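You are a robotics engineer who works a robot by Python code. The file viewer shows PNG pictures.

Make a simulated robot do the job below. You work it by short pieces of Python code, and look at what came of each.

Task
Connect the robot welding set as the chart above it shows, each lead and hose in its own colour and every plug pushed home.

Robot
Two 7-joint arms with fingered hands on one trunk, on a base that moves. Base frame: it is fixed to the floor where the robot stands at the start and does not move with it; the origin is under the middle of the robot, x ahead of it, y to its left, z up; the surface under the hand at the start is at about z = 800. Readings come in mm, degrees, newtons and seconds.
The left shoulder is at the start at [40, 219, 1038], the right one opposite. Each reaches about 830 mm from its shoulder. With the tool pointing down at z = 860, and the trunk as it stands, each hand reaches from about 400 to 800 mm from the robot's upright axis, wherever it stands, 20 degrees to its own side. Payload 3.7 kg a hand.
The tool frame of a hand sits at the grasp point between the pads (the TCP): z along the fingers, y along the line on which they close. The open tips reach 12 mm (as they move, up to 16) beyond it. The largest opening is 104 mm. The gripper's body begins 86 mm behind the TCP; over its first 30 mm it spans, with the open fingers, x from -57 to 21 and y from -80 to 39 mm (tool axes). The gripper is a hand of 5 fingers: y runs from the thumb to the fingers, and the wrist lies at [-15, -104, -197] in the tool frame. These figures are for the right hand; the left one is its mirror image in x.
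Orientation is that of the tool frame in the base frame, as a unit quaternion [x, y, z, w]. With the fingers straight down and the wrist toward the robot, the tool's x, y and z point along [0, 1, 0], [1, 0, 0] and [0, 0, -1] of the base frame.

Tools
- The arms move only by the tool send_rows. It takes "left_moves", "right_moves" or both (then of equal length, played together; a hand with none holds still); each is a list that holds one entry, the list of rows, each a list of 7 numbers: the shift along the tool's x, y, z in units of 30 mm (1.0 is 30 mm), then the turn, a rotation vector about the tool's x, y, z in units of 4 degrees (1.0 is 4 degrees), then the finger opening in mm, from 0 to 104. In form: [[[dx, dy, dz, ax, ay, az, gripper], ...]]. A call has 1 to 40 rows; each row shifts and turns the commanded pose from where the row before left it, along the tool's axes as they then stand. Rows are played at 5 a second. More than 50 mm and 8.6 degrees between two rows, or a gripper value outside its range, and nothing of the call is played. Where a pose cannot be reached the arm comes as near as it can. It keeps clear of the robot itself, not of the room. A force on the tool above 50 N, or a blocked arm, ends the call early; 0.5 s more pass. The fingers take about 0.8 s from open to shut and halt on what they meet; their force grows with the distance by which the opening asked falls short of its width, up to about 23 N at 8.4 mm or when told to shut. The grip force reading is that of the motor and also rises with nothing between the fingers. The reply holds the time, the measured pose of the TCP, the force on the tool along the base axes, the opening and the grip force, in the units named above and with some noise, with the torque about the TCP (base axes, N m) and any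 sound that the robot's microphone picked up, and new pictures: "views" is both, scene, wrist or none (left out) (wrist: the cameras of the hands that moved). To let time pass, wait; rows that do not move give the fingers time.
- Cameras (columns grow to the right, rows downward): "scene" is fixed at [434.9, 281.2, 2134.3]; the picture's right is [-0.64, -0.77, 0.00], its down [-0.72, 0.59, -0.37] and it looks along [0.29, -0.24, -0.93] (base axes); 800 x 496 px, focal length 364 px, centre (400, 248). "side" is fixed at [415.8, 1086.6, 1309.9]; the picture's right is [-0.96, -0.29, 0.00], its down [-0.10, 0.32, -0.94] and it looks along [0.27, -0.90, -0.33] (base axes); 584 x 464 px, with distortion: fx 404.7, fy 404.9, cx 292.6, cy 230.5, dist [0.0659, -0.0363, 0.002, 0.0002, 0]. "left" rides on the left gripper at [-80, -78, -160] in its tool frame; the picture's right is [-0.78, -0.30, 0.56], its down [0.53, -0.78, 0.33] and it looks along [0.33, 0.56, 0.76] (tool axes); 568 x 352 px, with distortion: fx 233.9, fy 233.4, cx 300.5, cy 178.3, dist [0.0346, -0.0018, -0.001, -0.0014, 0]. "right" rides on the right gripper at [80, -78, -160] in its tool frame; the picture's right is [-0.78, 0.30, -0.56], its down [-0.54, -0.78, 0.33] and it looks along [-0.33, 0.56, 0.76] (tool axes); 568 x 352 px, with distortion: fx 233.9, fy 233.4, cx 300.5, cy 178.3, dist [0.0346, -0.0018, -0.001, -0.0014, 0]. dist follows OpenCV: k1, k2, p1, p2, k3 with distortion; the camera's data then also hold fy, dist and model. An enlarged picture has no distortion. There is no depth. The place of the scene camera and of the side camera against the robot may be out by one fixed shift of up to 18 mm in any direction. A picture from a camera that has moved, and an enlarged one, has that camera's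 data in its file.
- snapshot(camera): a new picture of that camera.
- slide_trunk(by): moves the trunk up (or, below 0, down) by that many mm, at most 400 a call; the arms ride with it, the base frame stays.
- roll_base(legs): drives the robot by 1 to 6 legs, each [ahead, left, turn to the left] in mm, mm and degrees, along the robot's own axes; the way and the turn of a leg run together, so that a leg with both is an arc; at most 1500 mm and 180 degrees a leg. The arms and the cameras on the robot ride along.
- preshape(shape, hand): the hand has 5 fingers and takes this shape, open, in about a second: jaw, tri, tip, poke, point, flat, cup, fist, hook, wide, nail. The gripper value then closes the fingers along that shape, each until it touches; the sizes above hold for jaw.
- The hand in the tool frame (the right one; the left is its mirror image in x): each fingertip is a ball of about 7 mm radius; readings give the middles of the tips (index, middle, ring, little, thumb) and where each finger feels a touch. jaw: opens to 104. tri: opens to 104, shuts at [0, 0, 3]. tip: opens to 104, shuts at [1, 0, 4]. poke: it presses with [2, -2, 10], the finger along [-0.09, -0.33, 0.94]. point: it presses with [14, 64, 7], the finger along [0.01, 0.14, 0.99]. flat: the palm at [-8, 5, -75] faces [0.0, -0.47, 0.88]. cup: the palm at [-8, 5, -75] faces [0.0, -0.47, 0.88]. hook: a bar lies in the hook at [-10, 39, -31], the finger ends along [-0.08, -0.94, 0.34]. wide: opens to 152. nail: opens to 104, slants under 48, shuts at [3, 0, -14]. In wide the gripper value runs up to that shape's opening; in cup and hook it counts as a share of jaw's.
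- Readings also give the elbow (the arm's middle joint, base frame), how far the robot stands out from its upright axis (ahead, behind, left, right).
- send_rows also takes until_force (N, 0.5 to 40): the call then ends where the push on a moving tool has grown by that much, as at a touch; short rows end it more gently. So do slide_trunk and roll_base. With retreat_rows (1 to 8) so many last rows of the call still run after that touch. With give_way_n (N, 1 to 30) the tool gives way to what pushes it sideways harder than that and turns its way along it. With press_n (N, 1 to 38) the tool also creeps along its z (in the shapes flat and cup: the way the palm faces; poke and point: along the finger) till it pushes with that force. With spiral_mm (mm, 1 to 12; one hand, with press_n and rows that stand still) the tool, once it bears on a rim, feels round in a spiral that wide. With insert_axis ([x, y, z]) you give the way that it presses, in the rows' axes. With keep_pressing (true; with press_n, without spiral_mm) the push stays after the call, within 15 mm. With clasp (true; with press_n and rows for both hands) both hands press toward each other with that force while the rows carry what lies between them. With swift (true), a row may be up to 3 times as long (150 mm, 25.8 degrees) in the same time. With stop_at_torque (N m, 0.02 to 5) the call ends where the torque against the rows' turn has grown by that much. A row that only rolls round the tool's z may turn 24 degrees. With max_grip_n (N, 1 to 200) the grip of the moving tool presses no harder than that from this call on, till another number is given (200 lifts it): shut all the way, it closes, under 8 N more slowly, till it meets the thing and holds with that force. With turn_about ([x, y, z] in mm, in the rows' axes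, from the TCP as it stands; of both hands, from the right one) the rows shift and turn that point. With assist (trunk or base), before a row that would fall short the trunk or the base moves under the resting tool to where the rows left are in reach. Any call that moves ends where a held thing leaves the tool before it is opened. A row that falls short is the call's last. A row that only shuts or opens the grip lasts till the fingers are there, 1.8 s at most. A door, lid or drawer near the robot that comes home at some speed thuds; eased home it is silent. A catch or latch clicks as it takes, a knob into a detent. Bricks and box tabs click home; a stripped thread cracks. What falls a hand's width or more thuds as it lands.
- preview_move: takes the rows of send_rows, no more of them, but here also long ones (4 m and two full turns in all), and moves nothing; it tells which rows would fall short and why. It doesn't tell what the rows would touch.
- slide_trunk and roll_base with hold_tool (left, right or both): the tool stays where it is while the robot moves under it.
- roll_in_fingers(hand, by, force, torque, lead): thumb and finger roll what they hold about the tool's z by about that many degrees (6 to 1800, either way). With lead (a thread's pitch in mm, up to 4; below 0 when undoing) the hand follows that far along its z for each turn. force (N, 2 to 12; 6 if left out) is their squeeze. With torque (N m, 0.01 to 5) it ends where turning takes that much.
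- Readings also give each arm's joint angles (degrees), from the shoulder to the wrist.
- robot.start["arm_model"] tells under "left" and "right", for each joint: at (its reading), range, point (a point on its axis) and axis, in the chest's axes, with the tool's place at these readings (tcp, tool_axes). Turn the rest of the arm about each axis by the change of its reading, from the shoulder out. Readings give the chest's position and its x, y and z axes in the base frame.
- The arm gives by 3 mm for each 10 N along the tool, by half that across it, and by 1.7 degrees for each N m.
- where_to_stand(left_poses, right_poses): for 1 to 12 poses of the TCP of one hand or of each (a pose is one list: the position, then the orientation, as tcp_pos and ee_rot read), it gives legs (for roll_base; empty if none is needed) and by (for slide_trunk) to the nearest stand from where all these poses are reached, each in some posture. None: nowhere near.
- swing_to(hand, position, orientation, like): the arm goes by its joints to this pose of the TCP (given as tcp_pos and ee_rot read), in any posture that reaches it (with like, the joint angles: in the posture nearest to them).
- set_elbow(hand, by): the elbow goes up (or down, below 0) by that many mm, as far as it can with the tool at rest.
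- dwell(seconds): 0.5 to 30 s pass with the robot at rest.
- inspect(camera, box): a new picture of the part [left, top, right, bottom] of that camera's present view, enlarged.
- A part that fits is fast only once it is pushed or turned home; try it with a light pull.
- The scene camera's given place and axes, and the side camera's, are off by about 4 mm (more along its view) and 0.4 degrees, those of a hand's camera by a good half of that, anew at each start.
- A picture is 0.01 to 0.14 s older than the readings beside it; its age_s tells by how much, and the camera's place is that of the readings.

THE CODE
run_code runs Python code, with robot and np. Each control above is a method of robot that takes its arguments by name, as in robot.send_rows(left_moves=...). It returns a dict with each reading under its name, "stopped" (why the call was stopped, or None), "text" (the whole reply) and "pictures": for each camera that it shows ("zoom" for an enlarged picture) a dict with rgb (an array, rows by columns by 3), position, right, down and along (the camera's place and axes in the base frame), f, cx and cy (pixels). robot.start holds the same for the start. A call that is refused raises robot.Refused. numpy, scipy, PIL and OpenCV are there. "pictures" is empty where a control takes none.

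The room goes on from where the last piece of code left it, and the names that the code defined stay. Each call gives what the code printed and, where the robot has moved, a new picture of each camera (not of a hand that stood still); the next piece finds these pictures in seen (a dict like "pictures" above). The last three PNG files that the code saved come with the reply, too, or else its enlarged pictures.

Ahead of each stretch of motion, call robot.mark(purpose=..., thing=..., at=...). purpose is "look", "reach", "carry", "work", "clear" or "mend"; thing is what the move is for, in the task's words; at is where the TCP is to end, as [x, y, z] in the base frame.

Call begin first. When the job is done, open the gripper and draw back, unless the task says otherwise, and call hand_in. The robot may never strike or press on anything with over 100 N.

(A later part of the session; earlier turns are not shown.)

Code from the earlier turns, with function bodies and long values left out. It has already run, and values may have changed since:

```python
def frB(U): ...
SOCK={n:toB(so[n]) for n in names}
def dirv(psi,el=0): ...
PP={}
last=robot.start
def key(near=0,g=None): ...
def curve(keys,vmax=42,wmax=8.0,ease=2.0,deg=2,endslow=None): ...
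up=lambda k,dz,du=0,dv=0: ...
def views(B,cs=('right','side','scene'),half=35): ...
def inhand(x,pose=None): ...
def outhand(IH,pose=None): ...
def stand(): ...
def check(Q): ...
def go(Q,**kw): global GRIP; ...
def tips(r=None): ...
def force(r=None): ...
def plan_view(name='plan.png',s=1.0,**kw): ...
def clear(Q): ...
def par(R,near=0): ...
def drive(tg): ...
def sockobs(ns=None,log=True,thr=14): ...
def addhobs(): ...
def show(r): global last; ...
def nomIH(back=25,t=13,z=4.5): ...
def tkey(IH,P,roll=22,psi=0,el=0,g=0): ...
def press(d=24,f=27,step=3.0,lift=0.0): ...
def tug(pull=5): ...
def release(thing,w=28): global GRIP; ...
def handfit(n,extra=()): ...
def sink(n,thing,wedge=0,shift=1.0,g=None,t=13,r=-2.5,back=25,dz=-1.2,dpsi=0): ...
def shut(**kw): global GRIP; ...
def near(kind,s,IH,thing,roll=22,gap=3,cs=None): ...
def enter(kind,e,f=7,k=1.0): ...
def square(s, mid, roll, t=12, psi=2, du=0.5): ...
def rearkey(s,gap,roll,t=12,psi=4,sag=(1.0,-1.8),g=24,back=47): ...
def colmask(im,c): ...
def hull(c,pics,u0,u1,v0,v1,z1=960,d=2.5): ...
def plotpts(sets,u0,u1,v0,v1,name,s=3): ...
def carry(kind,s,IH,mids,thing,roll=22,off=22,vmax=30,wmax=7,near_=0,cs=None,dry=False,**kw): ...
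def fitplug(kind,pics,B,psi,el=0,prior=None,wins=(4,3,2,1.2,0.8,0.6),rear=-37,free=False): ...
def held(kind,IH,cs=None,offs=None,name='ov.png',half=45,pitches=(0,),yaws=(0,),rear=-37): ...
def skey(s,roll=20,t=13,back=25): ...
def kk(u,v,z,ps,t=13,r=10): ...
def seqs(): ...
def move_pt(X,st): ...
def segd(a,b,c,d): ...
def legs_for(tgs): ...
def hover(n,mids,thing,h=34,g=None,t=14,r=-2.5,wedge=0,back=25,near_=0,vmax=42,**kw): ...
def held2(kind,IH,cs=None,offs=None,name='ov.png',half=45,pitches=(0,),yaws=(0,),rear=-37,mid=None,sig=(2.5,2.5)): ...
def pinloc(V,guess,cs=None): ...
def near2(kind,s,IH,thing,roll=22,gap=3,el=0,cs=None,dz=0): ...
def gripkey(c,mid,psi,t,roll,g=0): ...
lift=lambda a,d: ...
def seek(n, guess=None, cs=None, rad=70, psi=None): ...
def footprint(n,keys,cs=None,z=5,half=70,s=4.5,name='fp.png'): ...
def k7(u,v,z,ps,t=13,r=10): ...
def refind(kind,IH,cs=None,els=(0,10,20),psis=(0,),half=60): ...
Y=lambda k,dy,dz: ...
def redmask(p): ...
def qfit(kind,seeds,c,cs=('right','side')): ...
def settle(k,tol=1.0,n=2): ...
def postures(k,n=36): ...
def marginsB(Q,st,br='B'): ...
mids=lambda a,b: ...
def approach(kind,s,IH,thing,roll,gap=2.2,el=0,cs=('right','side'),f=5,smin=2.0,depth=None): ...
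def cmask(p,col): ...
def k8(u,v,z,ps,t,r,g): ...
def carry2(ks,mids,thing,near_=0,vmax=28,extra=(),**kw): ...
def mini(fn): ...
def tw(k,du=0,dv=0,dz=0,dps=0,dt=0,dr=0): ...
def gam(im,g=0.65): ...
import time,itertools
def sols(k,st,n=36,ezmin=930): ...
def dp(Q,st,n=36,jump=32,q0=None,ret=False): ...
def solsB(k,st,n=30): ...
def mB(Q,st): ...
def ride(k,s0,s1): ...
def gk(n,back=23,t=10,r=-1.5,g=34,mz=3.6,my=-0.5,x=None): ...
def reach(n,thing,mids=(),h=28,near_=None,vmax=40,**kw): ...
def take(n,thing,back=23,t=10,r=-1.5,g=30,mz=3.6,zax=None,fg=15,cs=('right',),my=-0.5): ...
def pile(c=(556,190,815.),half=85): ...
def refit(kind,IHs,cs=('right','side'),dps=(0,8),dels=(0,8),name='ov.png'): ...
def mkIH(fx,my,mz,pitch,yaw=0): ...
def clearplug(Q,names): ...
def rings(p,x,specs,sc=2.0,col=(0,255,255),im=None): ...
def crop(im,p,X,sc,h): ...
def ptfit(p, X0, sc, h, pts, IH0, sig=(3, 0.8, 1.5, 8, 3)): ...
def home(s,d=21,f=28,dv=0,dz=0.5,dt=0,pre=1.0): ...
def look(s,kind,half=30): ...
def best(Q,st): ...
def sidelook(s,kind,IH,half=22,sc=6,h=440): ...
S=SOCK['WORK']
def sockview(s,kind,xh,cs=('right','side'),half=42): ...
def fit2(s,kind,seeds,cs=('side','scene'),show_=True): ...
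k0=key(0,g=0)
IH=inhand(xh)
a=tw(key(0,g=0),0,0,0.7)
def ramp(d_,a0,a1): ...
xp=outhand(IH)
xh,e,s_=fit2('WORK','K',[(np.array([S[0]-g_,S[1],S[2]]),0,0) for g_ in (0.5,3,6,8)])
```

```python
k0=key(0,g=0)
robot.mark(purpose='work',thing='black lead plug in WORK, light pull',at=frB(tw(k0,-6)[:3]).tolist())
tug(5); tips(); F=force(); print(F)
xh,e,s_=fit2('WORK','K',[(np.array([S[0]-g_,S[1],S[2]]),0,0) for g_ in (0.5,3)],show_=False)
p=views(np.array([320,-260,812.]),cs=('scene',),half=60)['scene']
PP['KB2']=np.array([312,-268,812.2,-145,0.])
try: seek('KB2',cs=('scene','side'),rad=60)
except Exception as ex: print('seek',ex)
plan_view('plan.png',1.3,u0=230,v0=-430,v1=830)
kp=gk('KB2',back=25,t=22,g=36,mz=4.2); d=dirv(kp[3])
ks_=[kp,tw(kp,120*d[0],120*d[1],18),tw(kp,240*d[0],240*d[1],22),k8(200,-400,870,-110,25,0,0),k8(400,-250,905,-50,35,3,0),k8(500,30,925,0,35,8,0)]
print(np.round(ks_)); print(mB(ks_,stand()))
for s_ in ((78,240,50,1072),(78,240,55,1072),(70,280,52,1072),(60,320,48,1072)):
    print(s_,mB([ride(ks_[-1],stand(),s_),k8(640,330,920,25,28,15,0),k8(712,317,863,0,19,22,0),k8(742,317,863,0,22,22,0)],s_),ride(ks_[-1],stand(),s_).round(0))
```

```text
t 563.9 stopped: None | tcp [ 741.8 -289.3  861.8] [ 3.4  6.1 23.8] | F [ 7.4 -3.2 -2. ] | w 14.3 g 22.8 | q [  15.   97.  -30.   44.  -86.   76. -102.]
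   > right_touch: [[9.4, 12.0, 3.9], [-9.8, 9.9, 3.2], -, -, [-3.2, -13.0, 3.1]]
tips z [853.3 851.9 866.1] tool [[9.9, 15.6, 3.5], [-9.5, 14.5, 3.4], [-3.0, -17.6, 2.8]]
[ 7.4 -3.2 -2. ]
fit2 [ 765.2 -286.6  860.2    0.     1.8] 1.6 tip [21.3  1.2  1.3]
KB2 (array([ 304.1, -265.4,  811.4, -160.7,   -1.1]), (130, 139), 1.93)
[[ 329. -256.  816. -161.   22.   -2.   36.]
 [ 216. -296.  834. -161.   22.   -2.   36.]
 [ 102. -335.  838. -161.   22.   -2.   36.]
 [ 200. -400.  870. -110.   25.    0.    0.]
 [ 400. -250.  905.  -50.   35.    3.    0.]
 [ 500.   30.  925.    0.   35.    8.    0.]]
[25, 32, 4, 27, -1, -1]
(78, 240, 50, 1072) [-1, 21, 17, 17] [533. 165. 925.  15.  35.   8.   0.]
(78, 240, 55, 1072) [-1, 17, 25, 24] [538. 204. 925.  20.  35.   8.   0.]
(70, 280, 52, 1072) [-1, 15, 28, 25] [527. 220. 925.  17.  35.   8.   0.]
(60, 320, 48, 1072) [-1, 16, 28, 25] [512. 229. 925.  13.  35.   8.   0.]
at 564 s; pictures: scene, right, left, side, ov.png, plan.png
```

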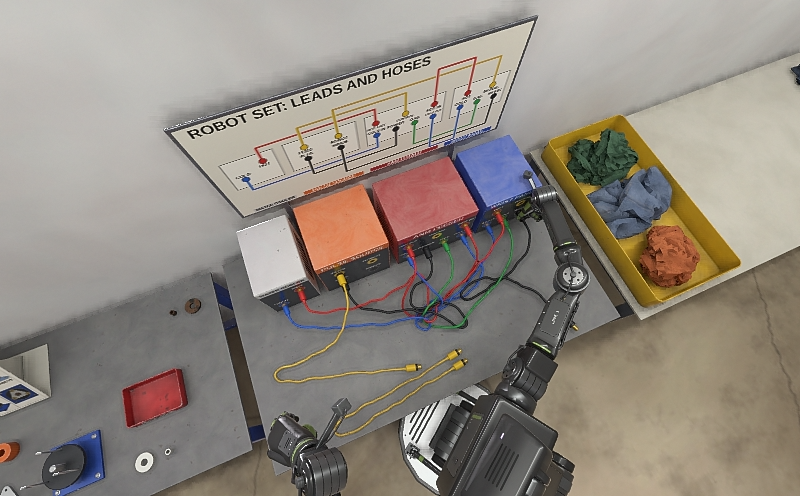

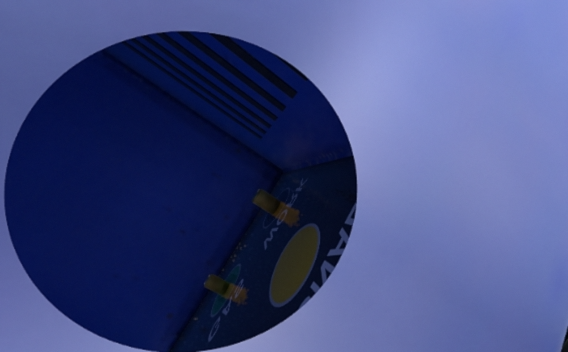

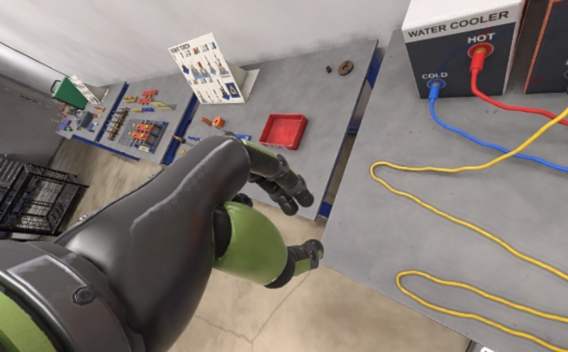

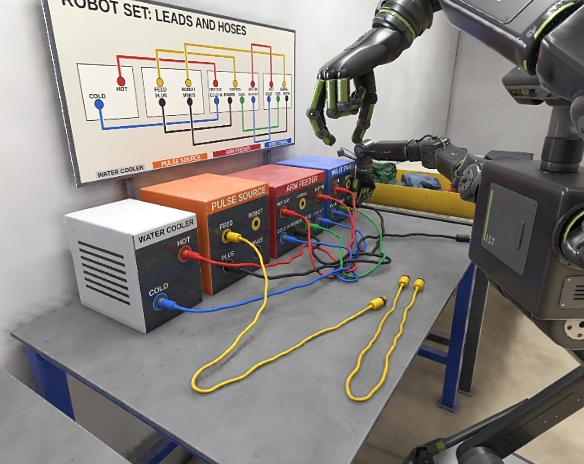

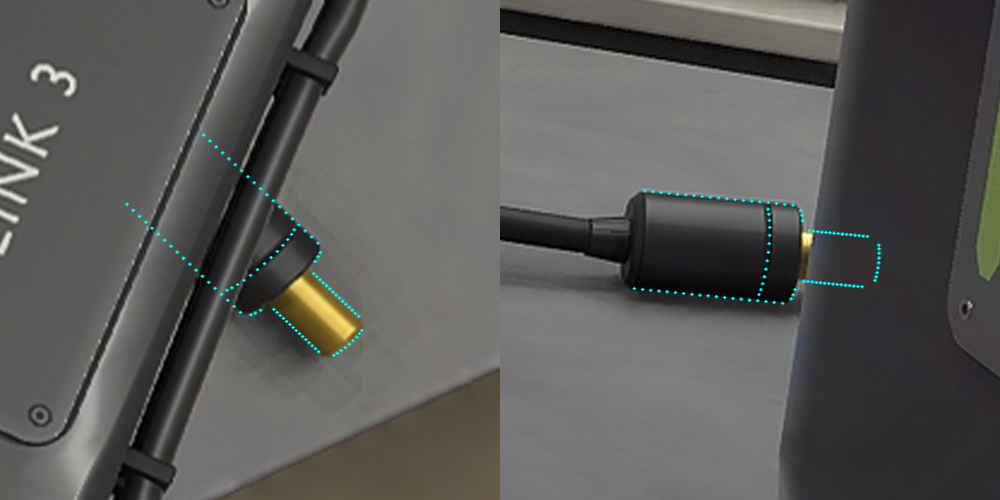

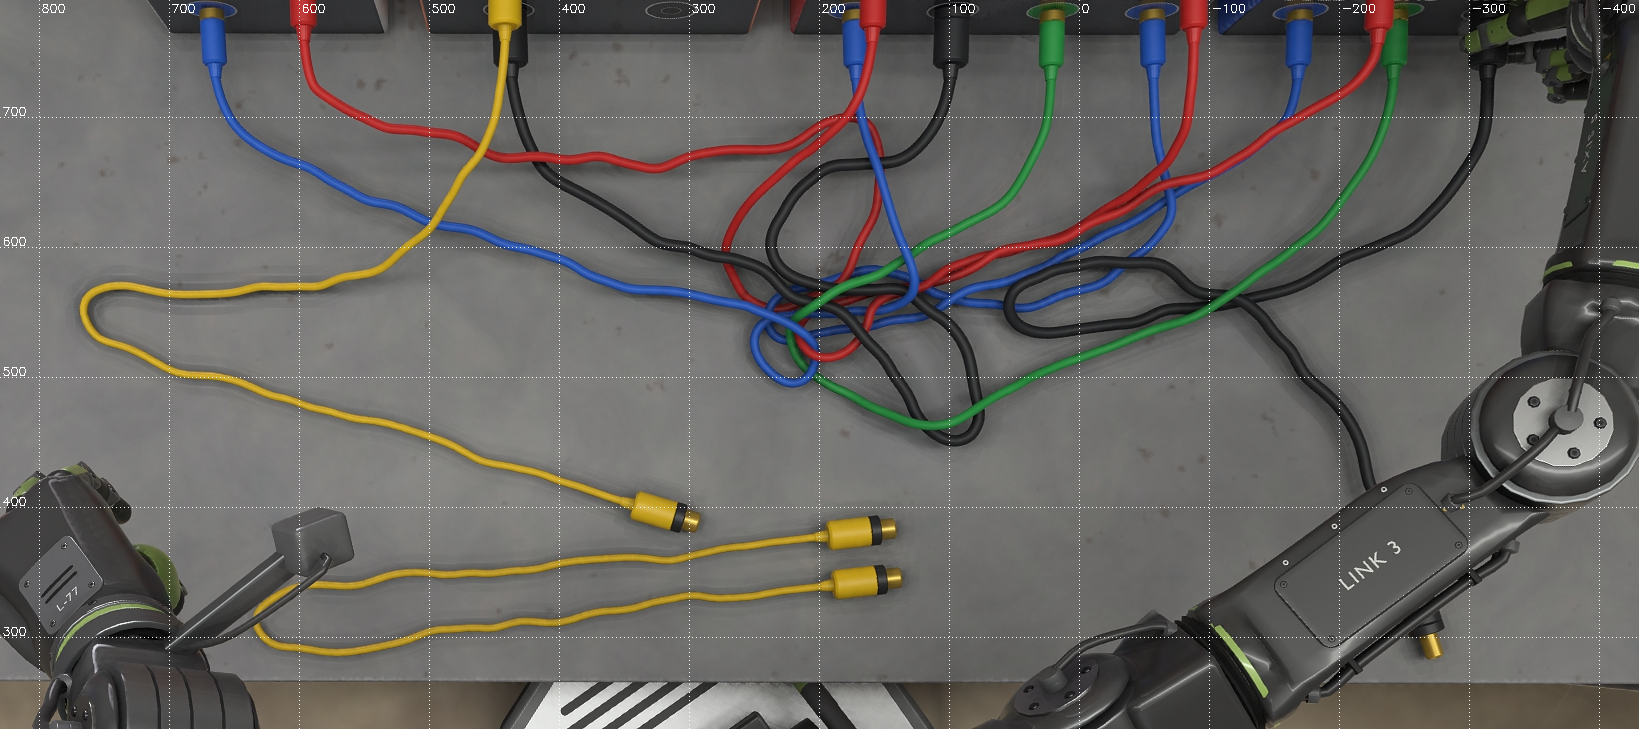

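```python
st=stand(); X=np.array([560,-115,810.]); d0=np.linalg.norm(kp[:3]-X); out=[]
for u_,v_,z_,ps,t in itertools.product((20,60,100,140),(-180,-240,-300,-360),(850,920),(-165,-150,-135),(22,30)):
    k_=k8(u_,v_,z_,ps,t,0,0); w=k_[:3]-X; dev=np.degrees(np.arccos(w@dirv(ps,t-22)/np.linalg.norm(w)))
    if dev>18: continue
    out.append((round(np.linalg.norm(w)-d0),mB([k_],st)[0],round(dev),(u_,v_,z_,ps,t)))
for o in sorted([o for o in out if o[1]>=18],key=lambda t:-t[0])[:14]: print(o)
for k_ in (k8(400,-250,905,-50,25,3,0),k8(440,-280,905,-60,28,3,0),k8(330,-330,890,-85,28,0,0),k8(560,-120,920,-20,28,8,0),k8(600,30,920,10,28,8,0),k8(560,30,920,10,22,8,0),k8(560,30,920,30,28,8,0),k8(600,60,920,30,30,15,0)):
    print(k_[:6],mB([k_],st),best([k_],st),ride(k_,st,(70,280,52)).round(0)[:4])
```

```text
(285, 18, 17, (20, -240, 850, -150, 22))
(274, 18, 10, (60, -300, 920, -150, 30))
(264, 18, 11, (60, -300, 850, -150, 22))
(264, 20, 10, (60, -300, 850, -150, 30))
(262, 19, 4, (100, -360, 920, -150, 30))
(262, 20, 17, (100, -360, 920, -135, 30))
(256, 19, 4, (60, -240, 920, -165, 30))
(256, 18, 16, (60, -240, 920, -150, 30))
(252, 19, 5, (100, -360, 850, -150, 22))
(252, 19, 4, (100, -360, 850, -150, 30))
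(252, 24, 18, (100, -360, 850, -135, 22))
(252, 24, 17, (100, -360, 850, -135, 30))
(246, 21, 4, (60, -240, 850, -165, 30))
(246, 20, 17, (60, -240, 850, -150, 22))
[ 400. -250.  905.  -50.   25.    3.] [-1] [4] [515. -77. 905. -33.]
[ 440. -280.  905.  -60.   28.    3.] [5] [17] [563. -93. 905. -43.]
[ 330. -330.  890.  -85.   28.    0.] [3] [23] [ 473. -174.  890.  -68.]
[ 560. -120.  920.  -20.   28.    8.] [7] [7] [629.  95. 920.  -3.]
[600.  30. 920.  10.  28.   8.] [3] [3] [623. 250. 920.  27.]
[560.  30. 920.  10.  22.   8.] [-1] [-1] [585. 238. 920.  27.]
[560.  30. 920.  30.  28.   8.] [-1] [-1] [585. 238. 920.  47.]
[600.  60. 920.  30.  30.  15.] [2] [2] [614. 279. 920.  47.]
at 564 s; pictures: none, as the robot has not moved
```

```python
kpull=k8(70,-310,840,-152,22,0,0)
mids2=[k8(215,-400,862,-118,22,0,0),k8(450,-350,890,-70,22,3,0)]; kmid=k8(560,-200,925,-30,22,8,0)
S6=(42,325,50)
print(mB([kp,kpull]+mids2+[kmid],st), ride(kmid,st,S6).round(0))
print(mB([ride(kmid,st,S6),k8(595,220,935,15,22,12,0),k8(655,320,915,8,22,18,0),k8(712,317,863,0,19,22,0),k8(742,317,863,0,22,22,0)],(*S6,1072)))
k0=key(0,g=36); hv=up(kp,34)
Q=curve([k0,lift(k0,24)+np.r_[-16,0,0,0,3,0,0],k8(640,-300,915,-25,14,14,36),k8(450,-280,925,-110,20,2,36),up(kp,75),hv],vmax=40)
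Qall=np.vstack([Q[::3],[kp],curve([kp,kpull],vmax=80,wmax=16,ease=.1),curve([kpull]+mids2+[kmid],vmax=80,wmax=16,ease=.1)])
if check(Qall) and check(Q):
    release('black lead plug in WORK',38)
    k0=key(0,g=38)
    Q=curve([k0,lift(k0,24)+np.r_[-16,0,0,0,3,0,0],k8(640,-300,915,-25,14,14,36),k8(450,-280,925,-110,20,2,36),up(kp,75),hv],vmax=40)
    robot.mark(purpose='reach',thing='black lead plug',at=frB(kp[:3]).tolist())
    go(Q); handfit('KB2')
```

```text
[25, 19, 29, 12, 14] [616.  44. 925. -15.  22.   8.   0.]
[14, 8, 28, 30, 29]
23 rows; clear (16.2, 0, 7) margin 21 [43, 49, 48, 37, 33, 40, 44, 45, 44, 38, 27, 21] | every row is in reach
25 rows; clear (16.2, 0, 7) margin 29 [43, 36, 41, 49, 48, 48, 48, 47, 42, 37, 34, 29, 33] | every row is in reach
t 566.1 stopped: None | tcp [ 739.9 -291.3  864.7] [ 3.2  6.  23.8] | F [-0.1 -0.4 -0.8] | w 39.0 g 0.2 | q [  15.   97.  -29.   44.  -86.   76. -103.]
   > right_mean force: [1.27, -0.92, -0.62]
t 572.2 stopped: None | tcp [ 325.8 -253.3  847.2] [-160.9   21.9   -1.7] | F [ 0.6  0.2 -0.1] | w 37.0 g 0.1 | q [  17.  129. -103.   92.  -18.   79.   28.]
KB2 was [ 304.1 -265.4  811.4 -160.7   -1.1] now [ 303.5 -266.1  811.9 -162.6   -2.7] (87, 90) 2.42
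at 572 s; pictures: scene, right, side, ov.png
```

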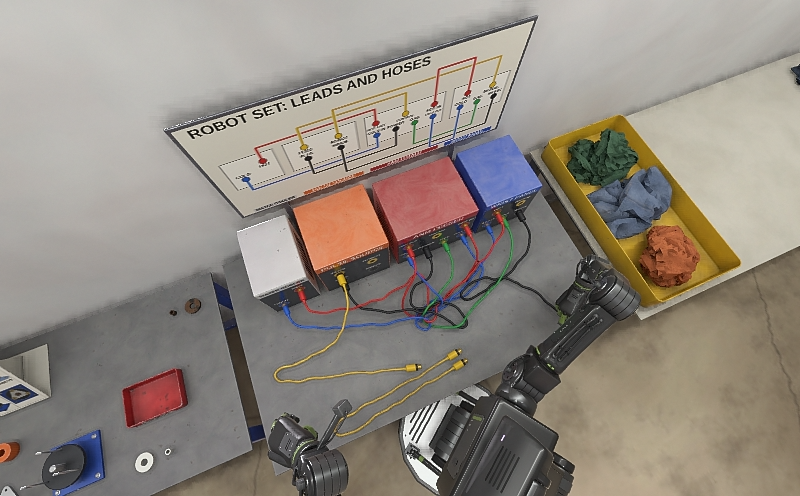

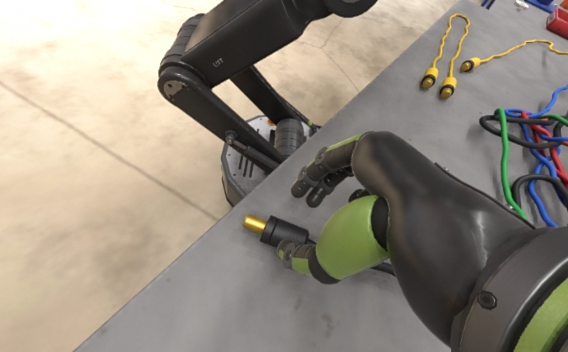

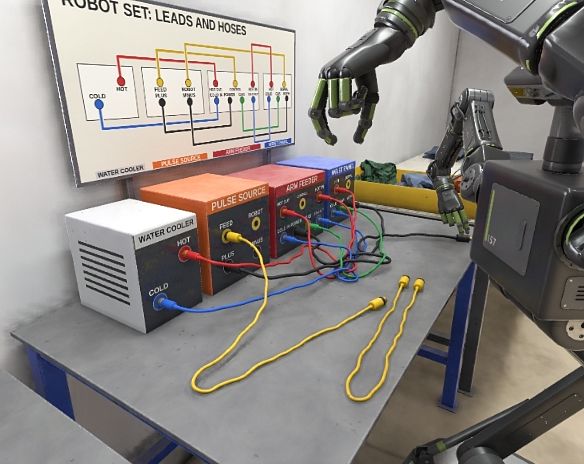

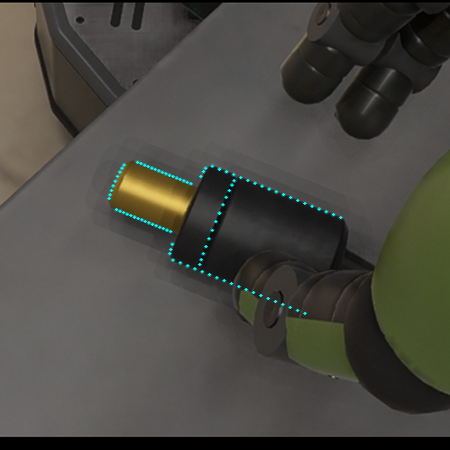

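```python
xh,IH=take('KB2','black lead plug',back=26,t=21,g=35,zax=812.0,mz=4.0,my=-0.5,cs=('right','side'))
T=np.array(last['right_fingertips'])[[0,1,4]]
gap=(T[0,1]+T[1,1])/2-T[2,1]; mid_=IH[0]-IH[1]*IH[0][0]/IH[1][0]; print('tip gap',gap)
if 29<gap<38 and abs(mid_[1])<5 and 0.5<mid_[2]<7:
    k0=key(-161,g=0)
    r=carry2(k8(70,-310,836,-156,21,0,0),[up(k0,14,-16,-5),k8(220,-285,832,-159,21,0,0)],'black lead, draw its loop out from under the green hose',near_=-161,vmax=22)
    xh,IH=held2('K',IH,cs=('right',),offs=[(0,0,0)],pitches=(0,6,-6))[:2]
    plan_view('plan.png',1.3,u0=230,v0=-430,v1=830)
```

```text
t 573.5 stopped: None | tcp [ 329.8 -256.7  816.3] [-162.5   21.1   -1.2] | F [ 0.1 -0.5  0.3] | w 35.5 g 0.1 | q [  19.  124. -105.   90.  -16.   76.   28.]
aim [ 329.6 -257.5  815.7 -162.6   21.    -1.5   35. ] off [-0.2 -0.7 -0.6]
t 575.6 stopped: None | tcp [ 330.1 -256.9  816.3] [-162.6   21.    -1.1] | F [-0.2  0.4  0.7] | w 19.3 g 15.2 | q [  19.  124. -105.   90.  -16.   76.   28.]
   > right_mean force: [0.04, -0.2, -0.03]
   > right_touch: [[8.8, 11.4, 3.8], [-9.6, 11.1, 4.3], -, -, [-0.1, -12.8, 2.2]]
tips z [815.6 809.  813.4] tool [[8.8, 15.2, 4.4], [-9.5, 15.6, 4.5], [0.6, -18.6, 2.9]]
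held [ 303.6 -266.7  812.3 -161.5    0.2] (148, 152) 1.93 hand off [ 0.3  0.3 -0.6] in hand [25.  -1.5 13.8] pitch 20.7 yaw -1.1 mid [ 0.  -1.   4.4]
tip gap 34.0
15 rows; clear (260.5, 0, 2) margin 32 [32, 35, 38, 37, 38, 41, 44, 43] | every row is in reach
path clearance (260.5, 0, 2) aim [  70. -310.  836. -156.   21.    0.    0.]
t 579.1 stopped: None | tcp [  69.6 -313.2  836.3] [-156.3   20.9   -0.3] | F [ 1.4 -0.1 -0.2] | w 18.8 g 15.5 | q [  39.  140. -147.   93.  -33.   64.   -0.]
   > right_touch: [[7.8, 10.9, 3.6], [-8.9, 10.5, 4.0], -, -, [0.7, -12.6, 3.1]]
tips z [835.7 828.8 833.3] tool [[7.7, 14.9, 3.7], [-9.5, 15.6, 4.5], [0.4, -17.9, 3.3]]
held [  45.4 -324.3  833.3 -157.    -1.2] (88, 90) 2.39 hand off [ 0.  -0.  -0.1] in hand [23.9 -0.4 12.3] pitch 22.0 yaw 0.7 mid [ 0.  -0.7  2.7]
at 579 s; pictures: scene, right, side, ov.png, plan.png
```

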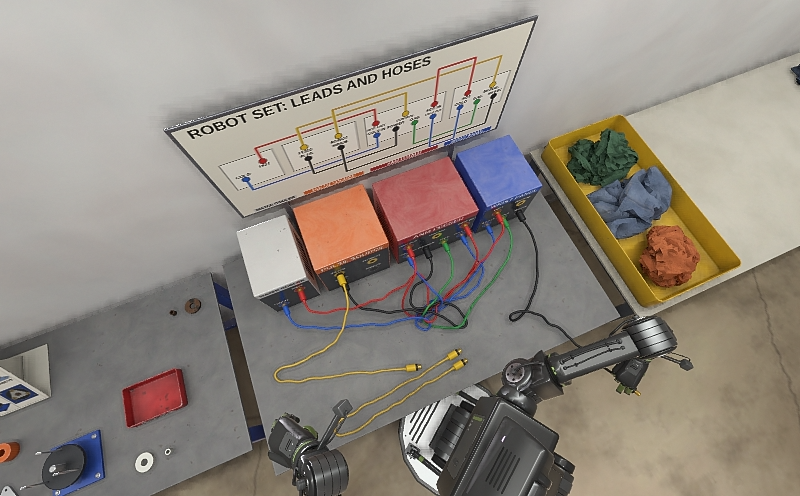

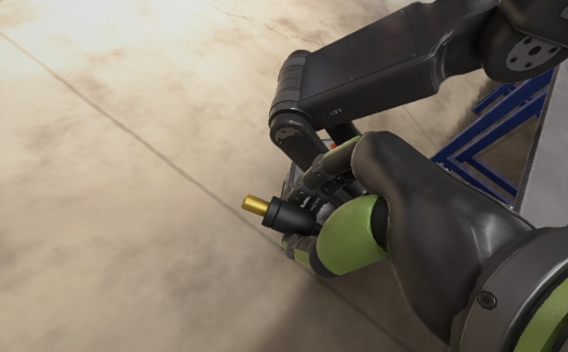

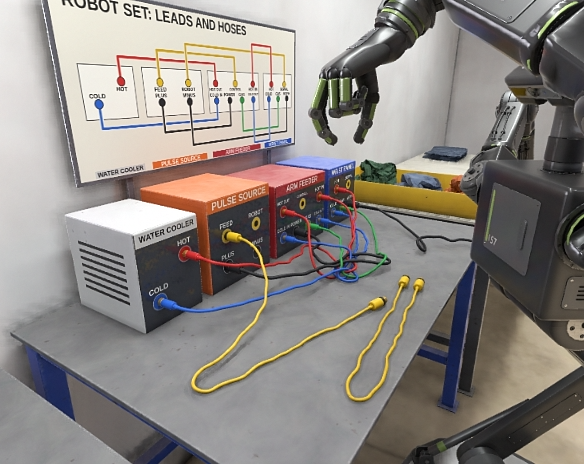

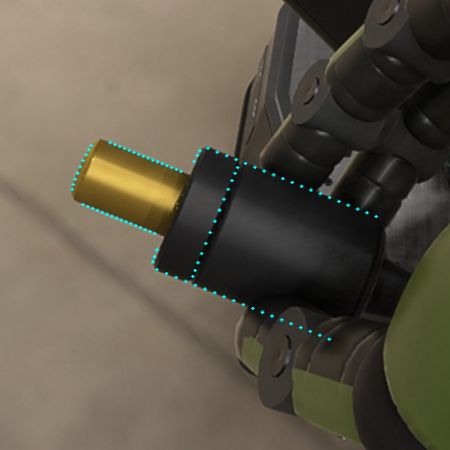

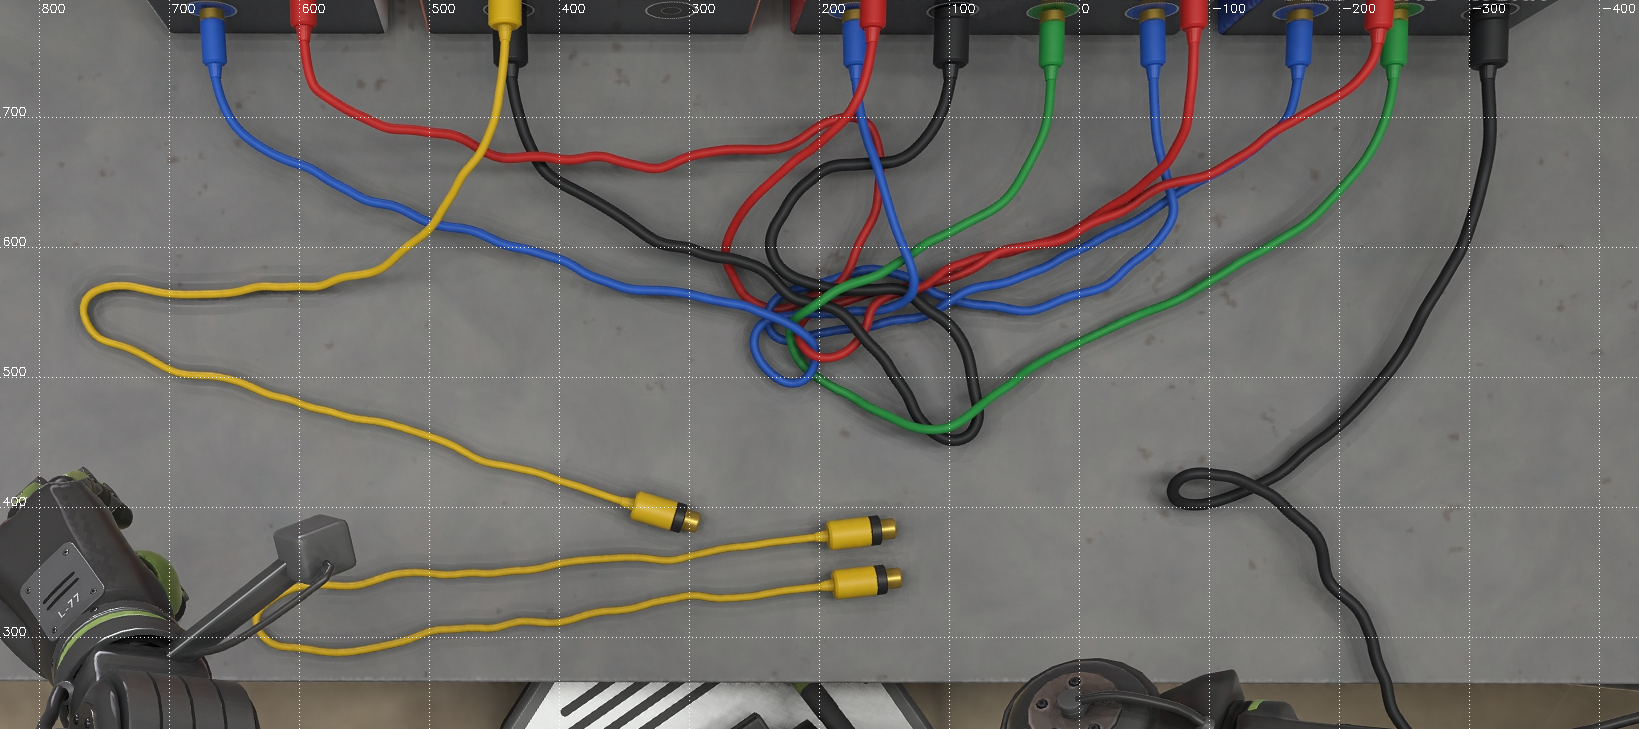

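```python
mids2=[k8(215,-385,858,-125,22,0,0),k8(440,-345,890,-72,23,3,0)]; kmid=k8(555,-195,922,-25,23,8,0)
r=carry2(kmid,mids2,'black lead plug to MINUS',near_=-156,vmax=30)
xh,IH=held2('K',IH,cs=('right',),offs=[(0,0,0)],pitches=(0,8,-8))[:2]
if r is not None and not r['stopped']:
    kn=ride(key(0),stand(),S6)
    robot.mark(purpose='carry',thing='black lead plug to MINUS',at=frB(kn[:3]).tolist())
    drive(S6); tips()
    xh,IH=held2('K',IH,cs=('right',),offs=[(0,0,0)],pitches=(0,8,-8))[:2]
    plan_view('plan.png',1.3,u0=230,v0=-430,v1=830)
```

```text
25 rows; clear (176.4, 24, 0) margin 18 [43, 45, 48, 47, 45, 42, 39, 34, 29, 25, 22, 19, 18] | every row is in reach
path clearance (176.4, 24, 0) aim [ 555. -195.  922.  -25.   23.    8.    0.]
t 584.4 stopped: None | tcp [ 554.6 -189.6  921.6] [-24.9  22.8   8.2] | F [ 0.6 -1.3 -0.5] | w 18.8 g 15.3 | q [ 30. 138. -59. 126. -98.  71. -13.]
   > right_touch: [[7.9, 10.9, 4.1], [-7.9, 11.2, 4.1], -, -, [0.1, -12.4, 3.2]]
tips z [919.8 912.5 921. ] tool [[9.6, 14.8, 3.7], [-8.3, 16.3, 3.9], [-0.9, -18.0, 3.1]]
held [ 579.7 -199.6  920.6  -21.9    1.1] (86, 91) 2.33 hand off [ 0.   0.  -0.1] in hand [24.4 -1.4 11.6] pitch 22.1 yaw -3.1 mid [0.  0.1 1.6]
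t 586.3 stopped: None | tcp [613.2  53.1 922.6] [-9.3 23.1  8. ] | F [ 0.1  0.8 -0.3] | w 18.9 g 14.6 | q [ 29. 138. -59. 126. -98.  71. -13.]
   > right_touch: [[9.0, 10.0, 3.4], [-8.3, 11.5, 2.7], -, -, [1.1, -14.4, 3.6]]
stand [  41.4  326.4   50.4 1072.8]
tips z [920.9 914.8 923.4] tool [[9.6, 14.8, 3.7], [-8.3, 14.5, 2.8], [1.4, -19.1, 2.6]]
held [640.6  51.2 916.9  -8.8  -5.5] (81, 86) 2.36 hand off [-0.  -0.1  0.1] in hand [22.8 -1.7 16.2] pitch 28.6 yaw 0.3 mid [ 0.  -1.9  3.8]
at 586 s; pictures: scene, right, left, side, ov.png, plan.png
```

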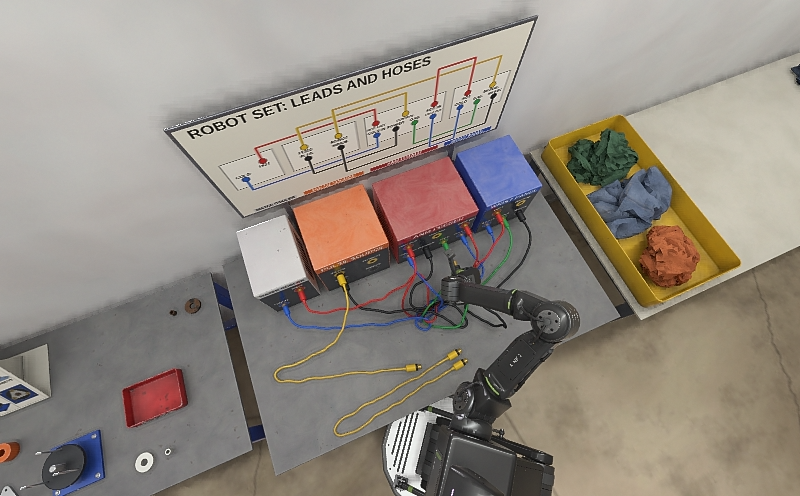

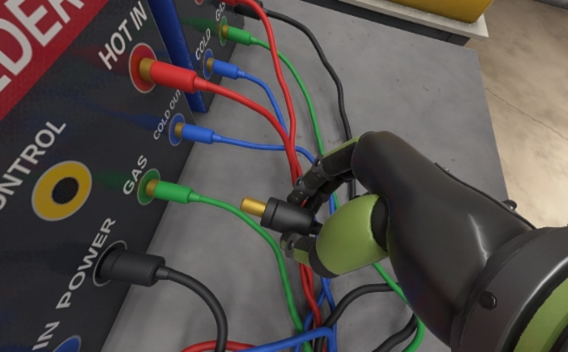

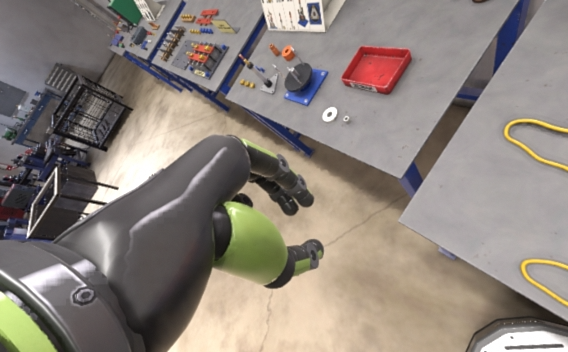

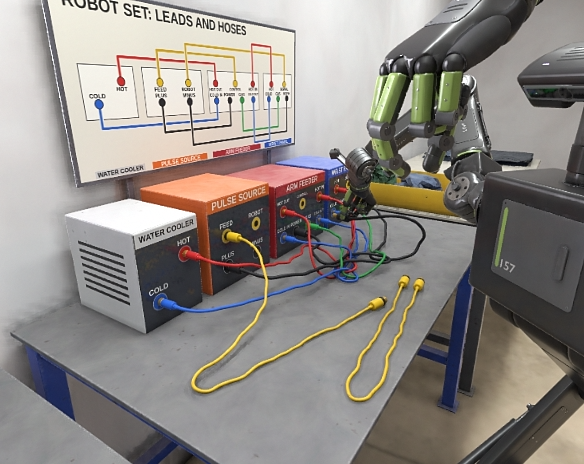

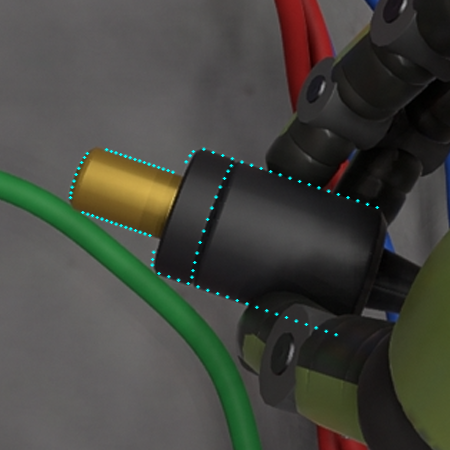

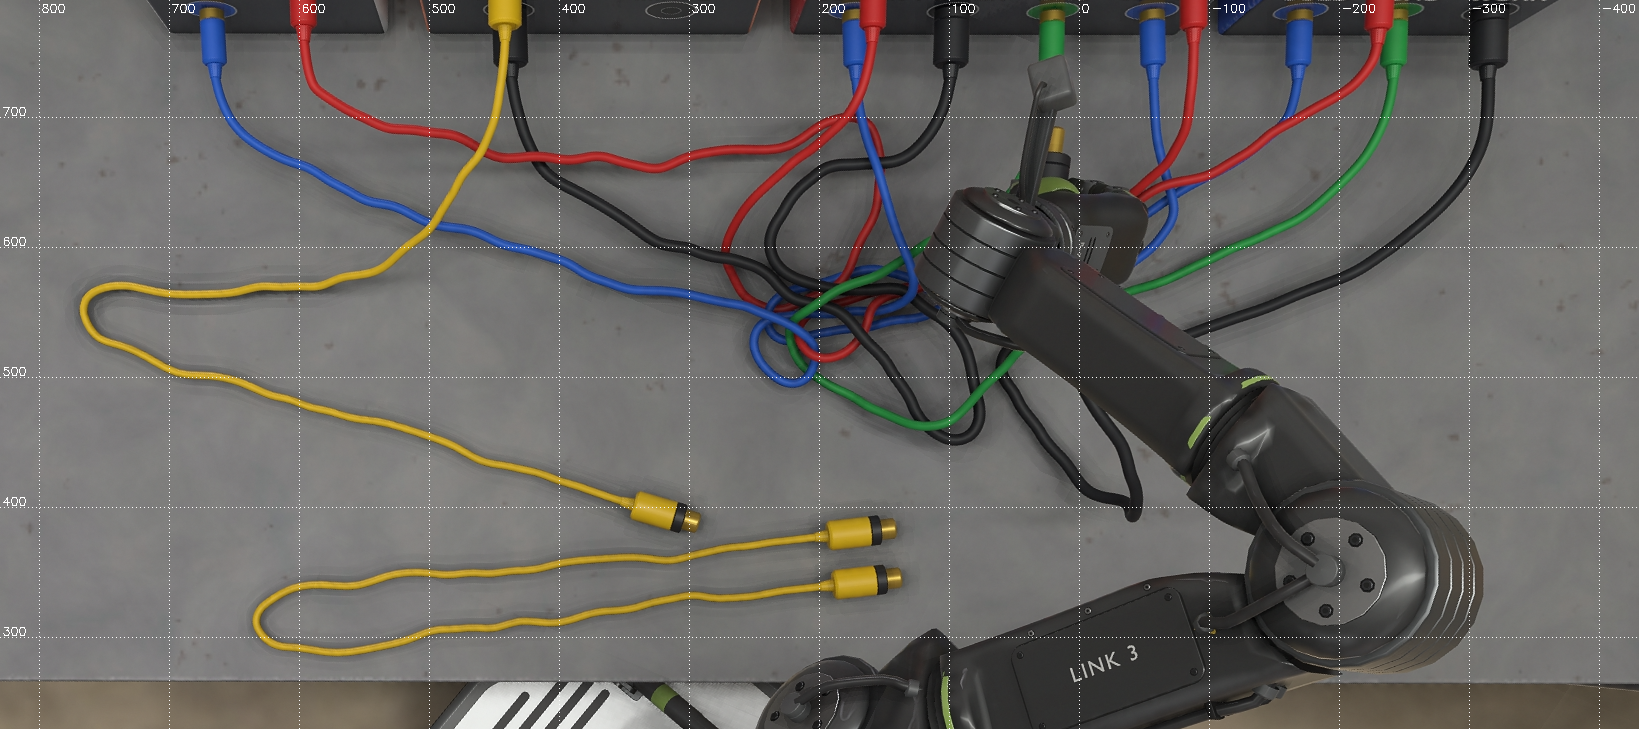

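```python
S=SOCK['MINUS']; IHn=mkIH(23,-1.5,3.6,26,-3)
ks=tkey(IHn,S-np.array([20+16,0,0]),roll=20); print(ks, clear([up(ks,0,36)]), clearplug([ks,up(ks,0,36)],['FEED','HOTOUT','PLUS']))
r=carry2(ks,[k8(600,180,932,14,22,10,0),k8(615,345,925,28,22,14,0),k8(690,325,905,3,24,19,0)],'black lead plug to MINUS',near_=-9,vmax=24)
xh,IH=refit('K',[IHn],cs=('right','side'),dps=(-5,5),dels=(-6,0,6)); print(xh[:3]+20*dirv(xh[3],xh[4])-S)
plan_view('plan.png',1.3,u0=230,v0=-430,v1=830)
```

```text
[701.7 314.9 862.1  -3.2  24.9  20.    0. ] (8.4, 0, 0) {'FEED': 69.8, 'HOTOUT': 67.4, 'PLUS': 89.0}
19 rows; clear (39.5, 18, 0) margin 9 [17, 13, 10, 9, 10, 13, 20, 29, 29, 30] | every row is in reach
path clearance (39.5, 18, 0) aim [701.7 314.9 862.1  -3.2  24.9  20.    0. ]
t 591.2 stopped: None | tcp [700.  314.8 860. ] [-3.2 24.7 19.9] | F [-0.5 -0.9 -1.5] | w 18.6 g 15.2 | q [-31. 117.  11. 107. -97.  78.   7.]
   > right_touch: [[8.5, 9.0, 4.0], [-8.4, 11.1, 2.5], -, -, [0.7, -13.2, 2.4]]
tips z [855.6 847.8 863.4] tool [[9.6, 14.8, 3.7], [-9.4, 16.4, 3.4], [0.4, -17.9, 3.3]]
fit [730.6 315.9 858.   -0.2   2.6] 2.23 in hand [26.4 -2.  15.3] pitch 23.3 yaw -3.8 mid [ 0.  -0.1  3.9]
[-14.5  -1.5  -0.6]
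at 591 s; pictures: scene, right, side, ov.png, plan.png
```

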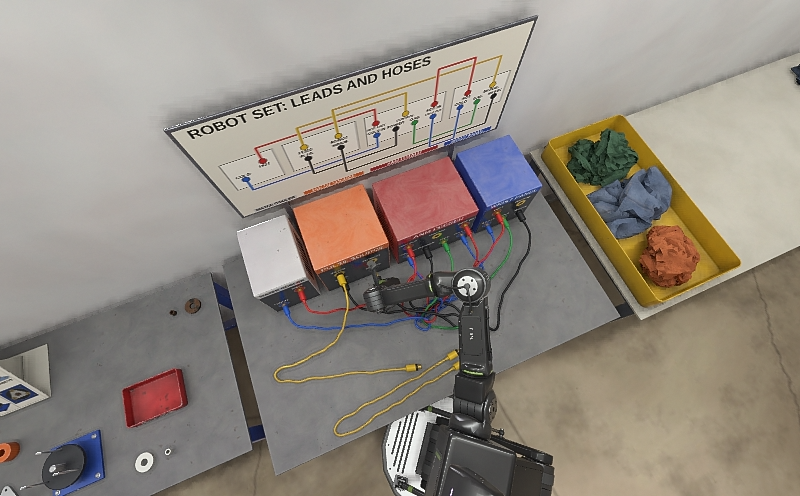

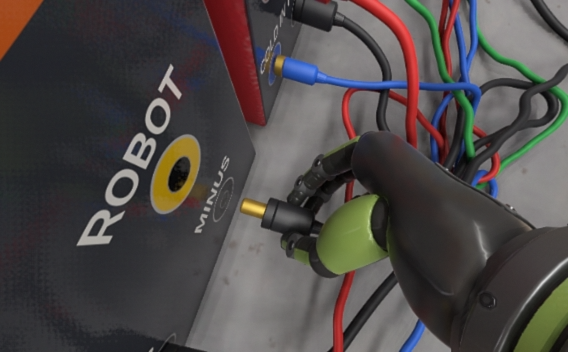

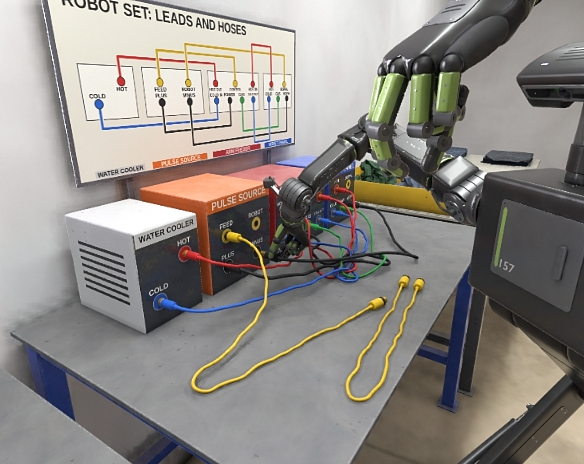

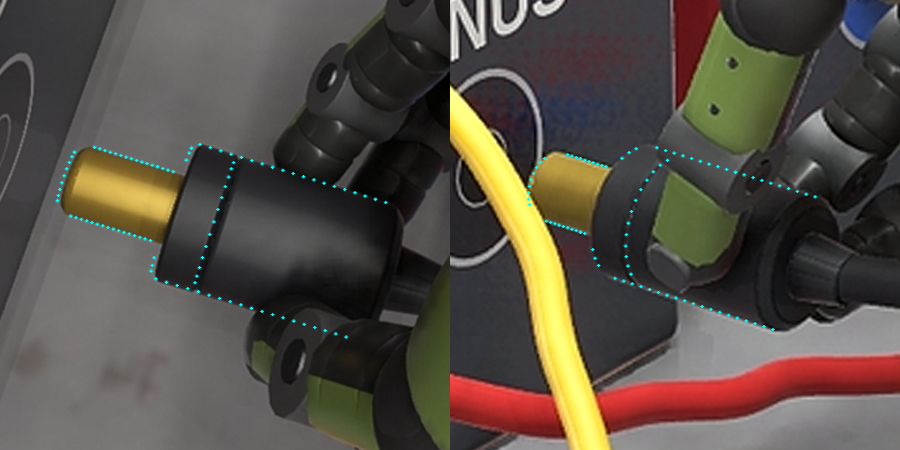

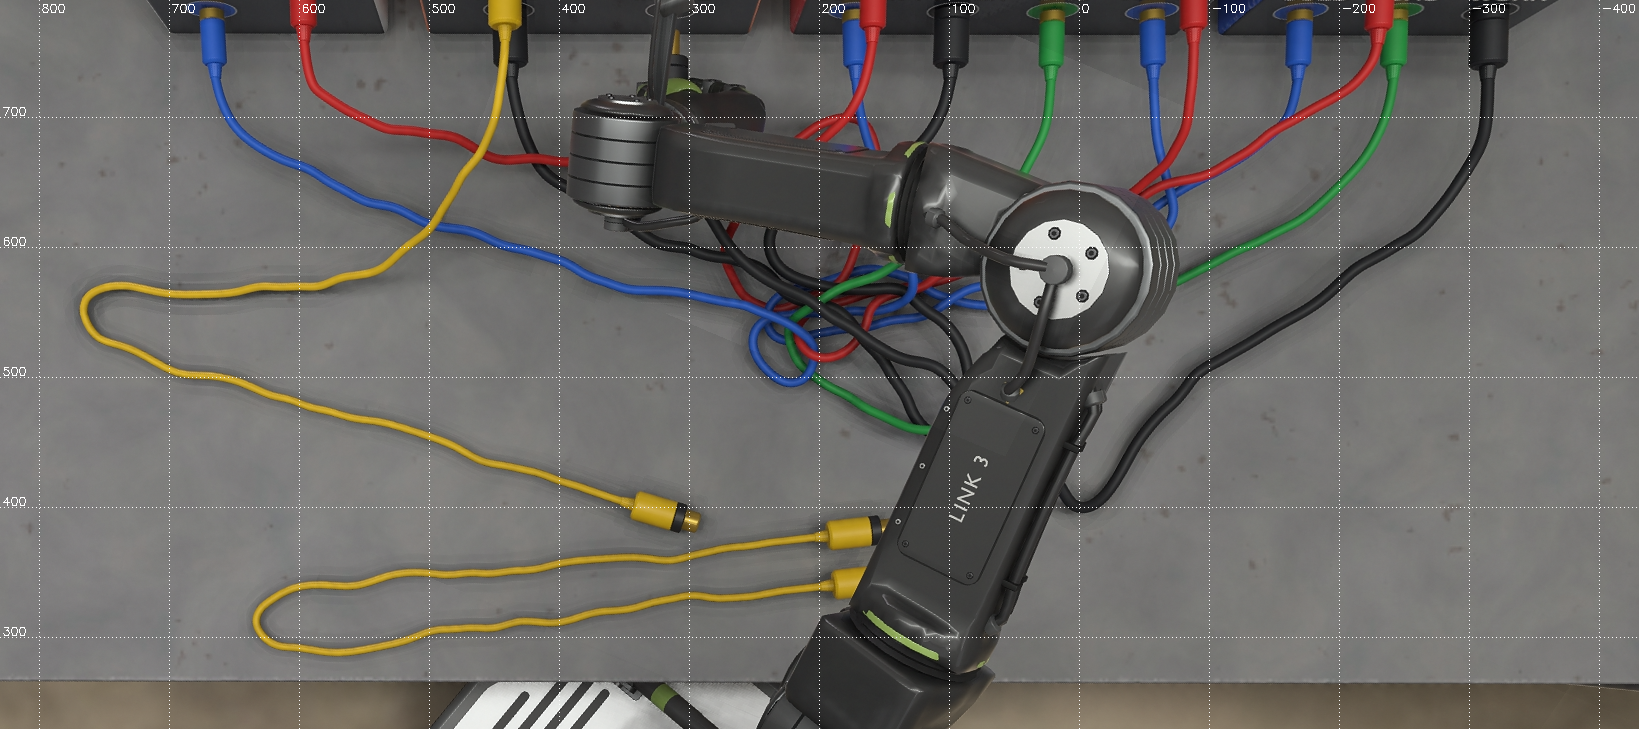

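```python
ks=tkey(IH,S+np.array([-3.5,-0.6,0])-20*dirv(0,0.3),roll=20,el=0.3); print(ks,clear([ks]),clear([up(ks,0,24)]))
robot.mark(purpose='work',thing='black lead plug into MINUS',at=frB(up(ks,0,23)[:3]).tolist())
k0=key(0,g=0); mid=ks.copy(); mid[0]=(k0[0]+ks[0])/2
go(curve([k0,mid,ks],vmax=10,wmax=4,ease=1)); tips()
xh,IH=refit('K',[IH],cs=('right','side'),dps=(-1,3),dels=(-2,2)); print(xh[:3]+20*dirv(xh[3],xh[4])-S)
sockview('MINUS','K',xh,half=36)
```

```text
[711.1 315.5 862.6  -3.9  22.2  20.    0. ] (22.7, 0, 0) (4.4, 0, 0)
t 592.0 stopped: None | tcp [711.6 314.5 862.9] [-3.8 22.4 20. ] | F [ 0.3 -0.4 -0.6] | w 18.6 g 14.5 | q [-33. 118.  12. 103. -94.  78.   2.]
   > right_touch: [[8.4, 11.1, 4.1], [-9.3, 11.0, 3.0], -, -, [0.5, -13.0, 3.4]]
tips z [858.1 851.  866.3] tool [[9.6, 14.8, 3.7], [-9.4, 16.4, 3.4], [0.4, -17.9, 3.3]]
fit [741.  316.4 858.9  -0.1  -0. ] 2.17 in hand [25.1 -2.2 15.8] pitch 23.7 yaw -3.5 mid [ 0.  -0.5  4.8]
[-4.  -0.9 -0.6]
at 593 s; pictures: scene, right, side, ov.png
```

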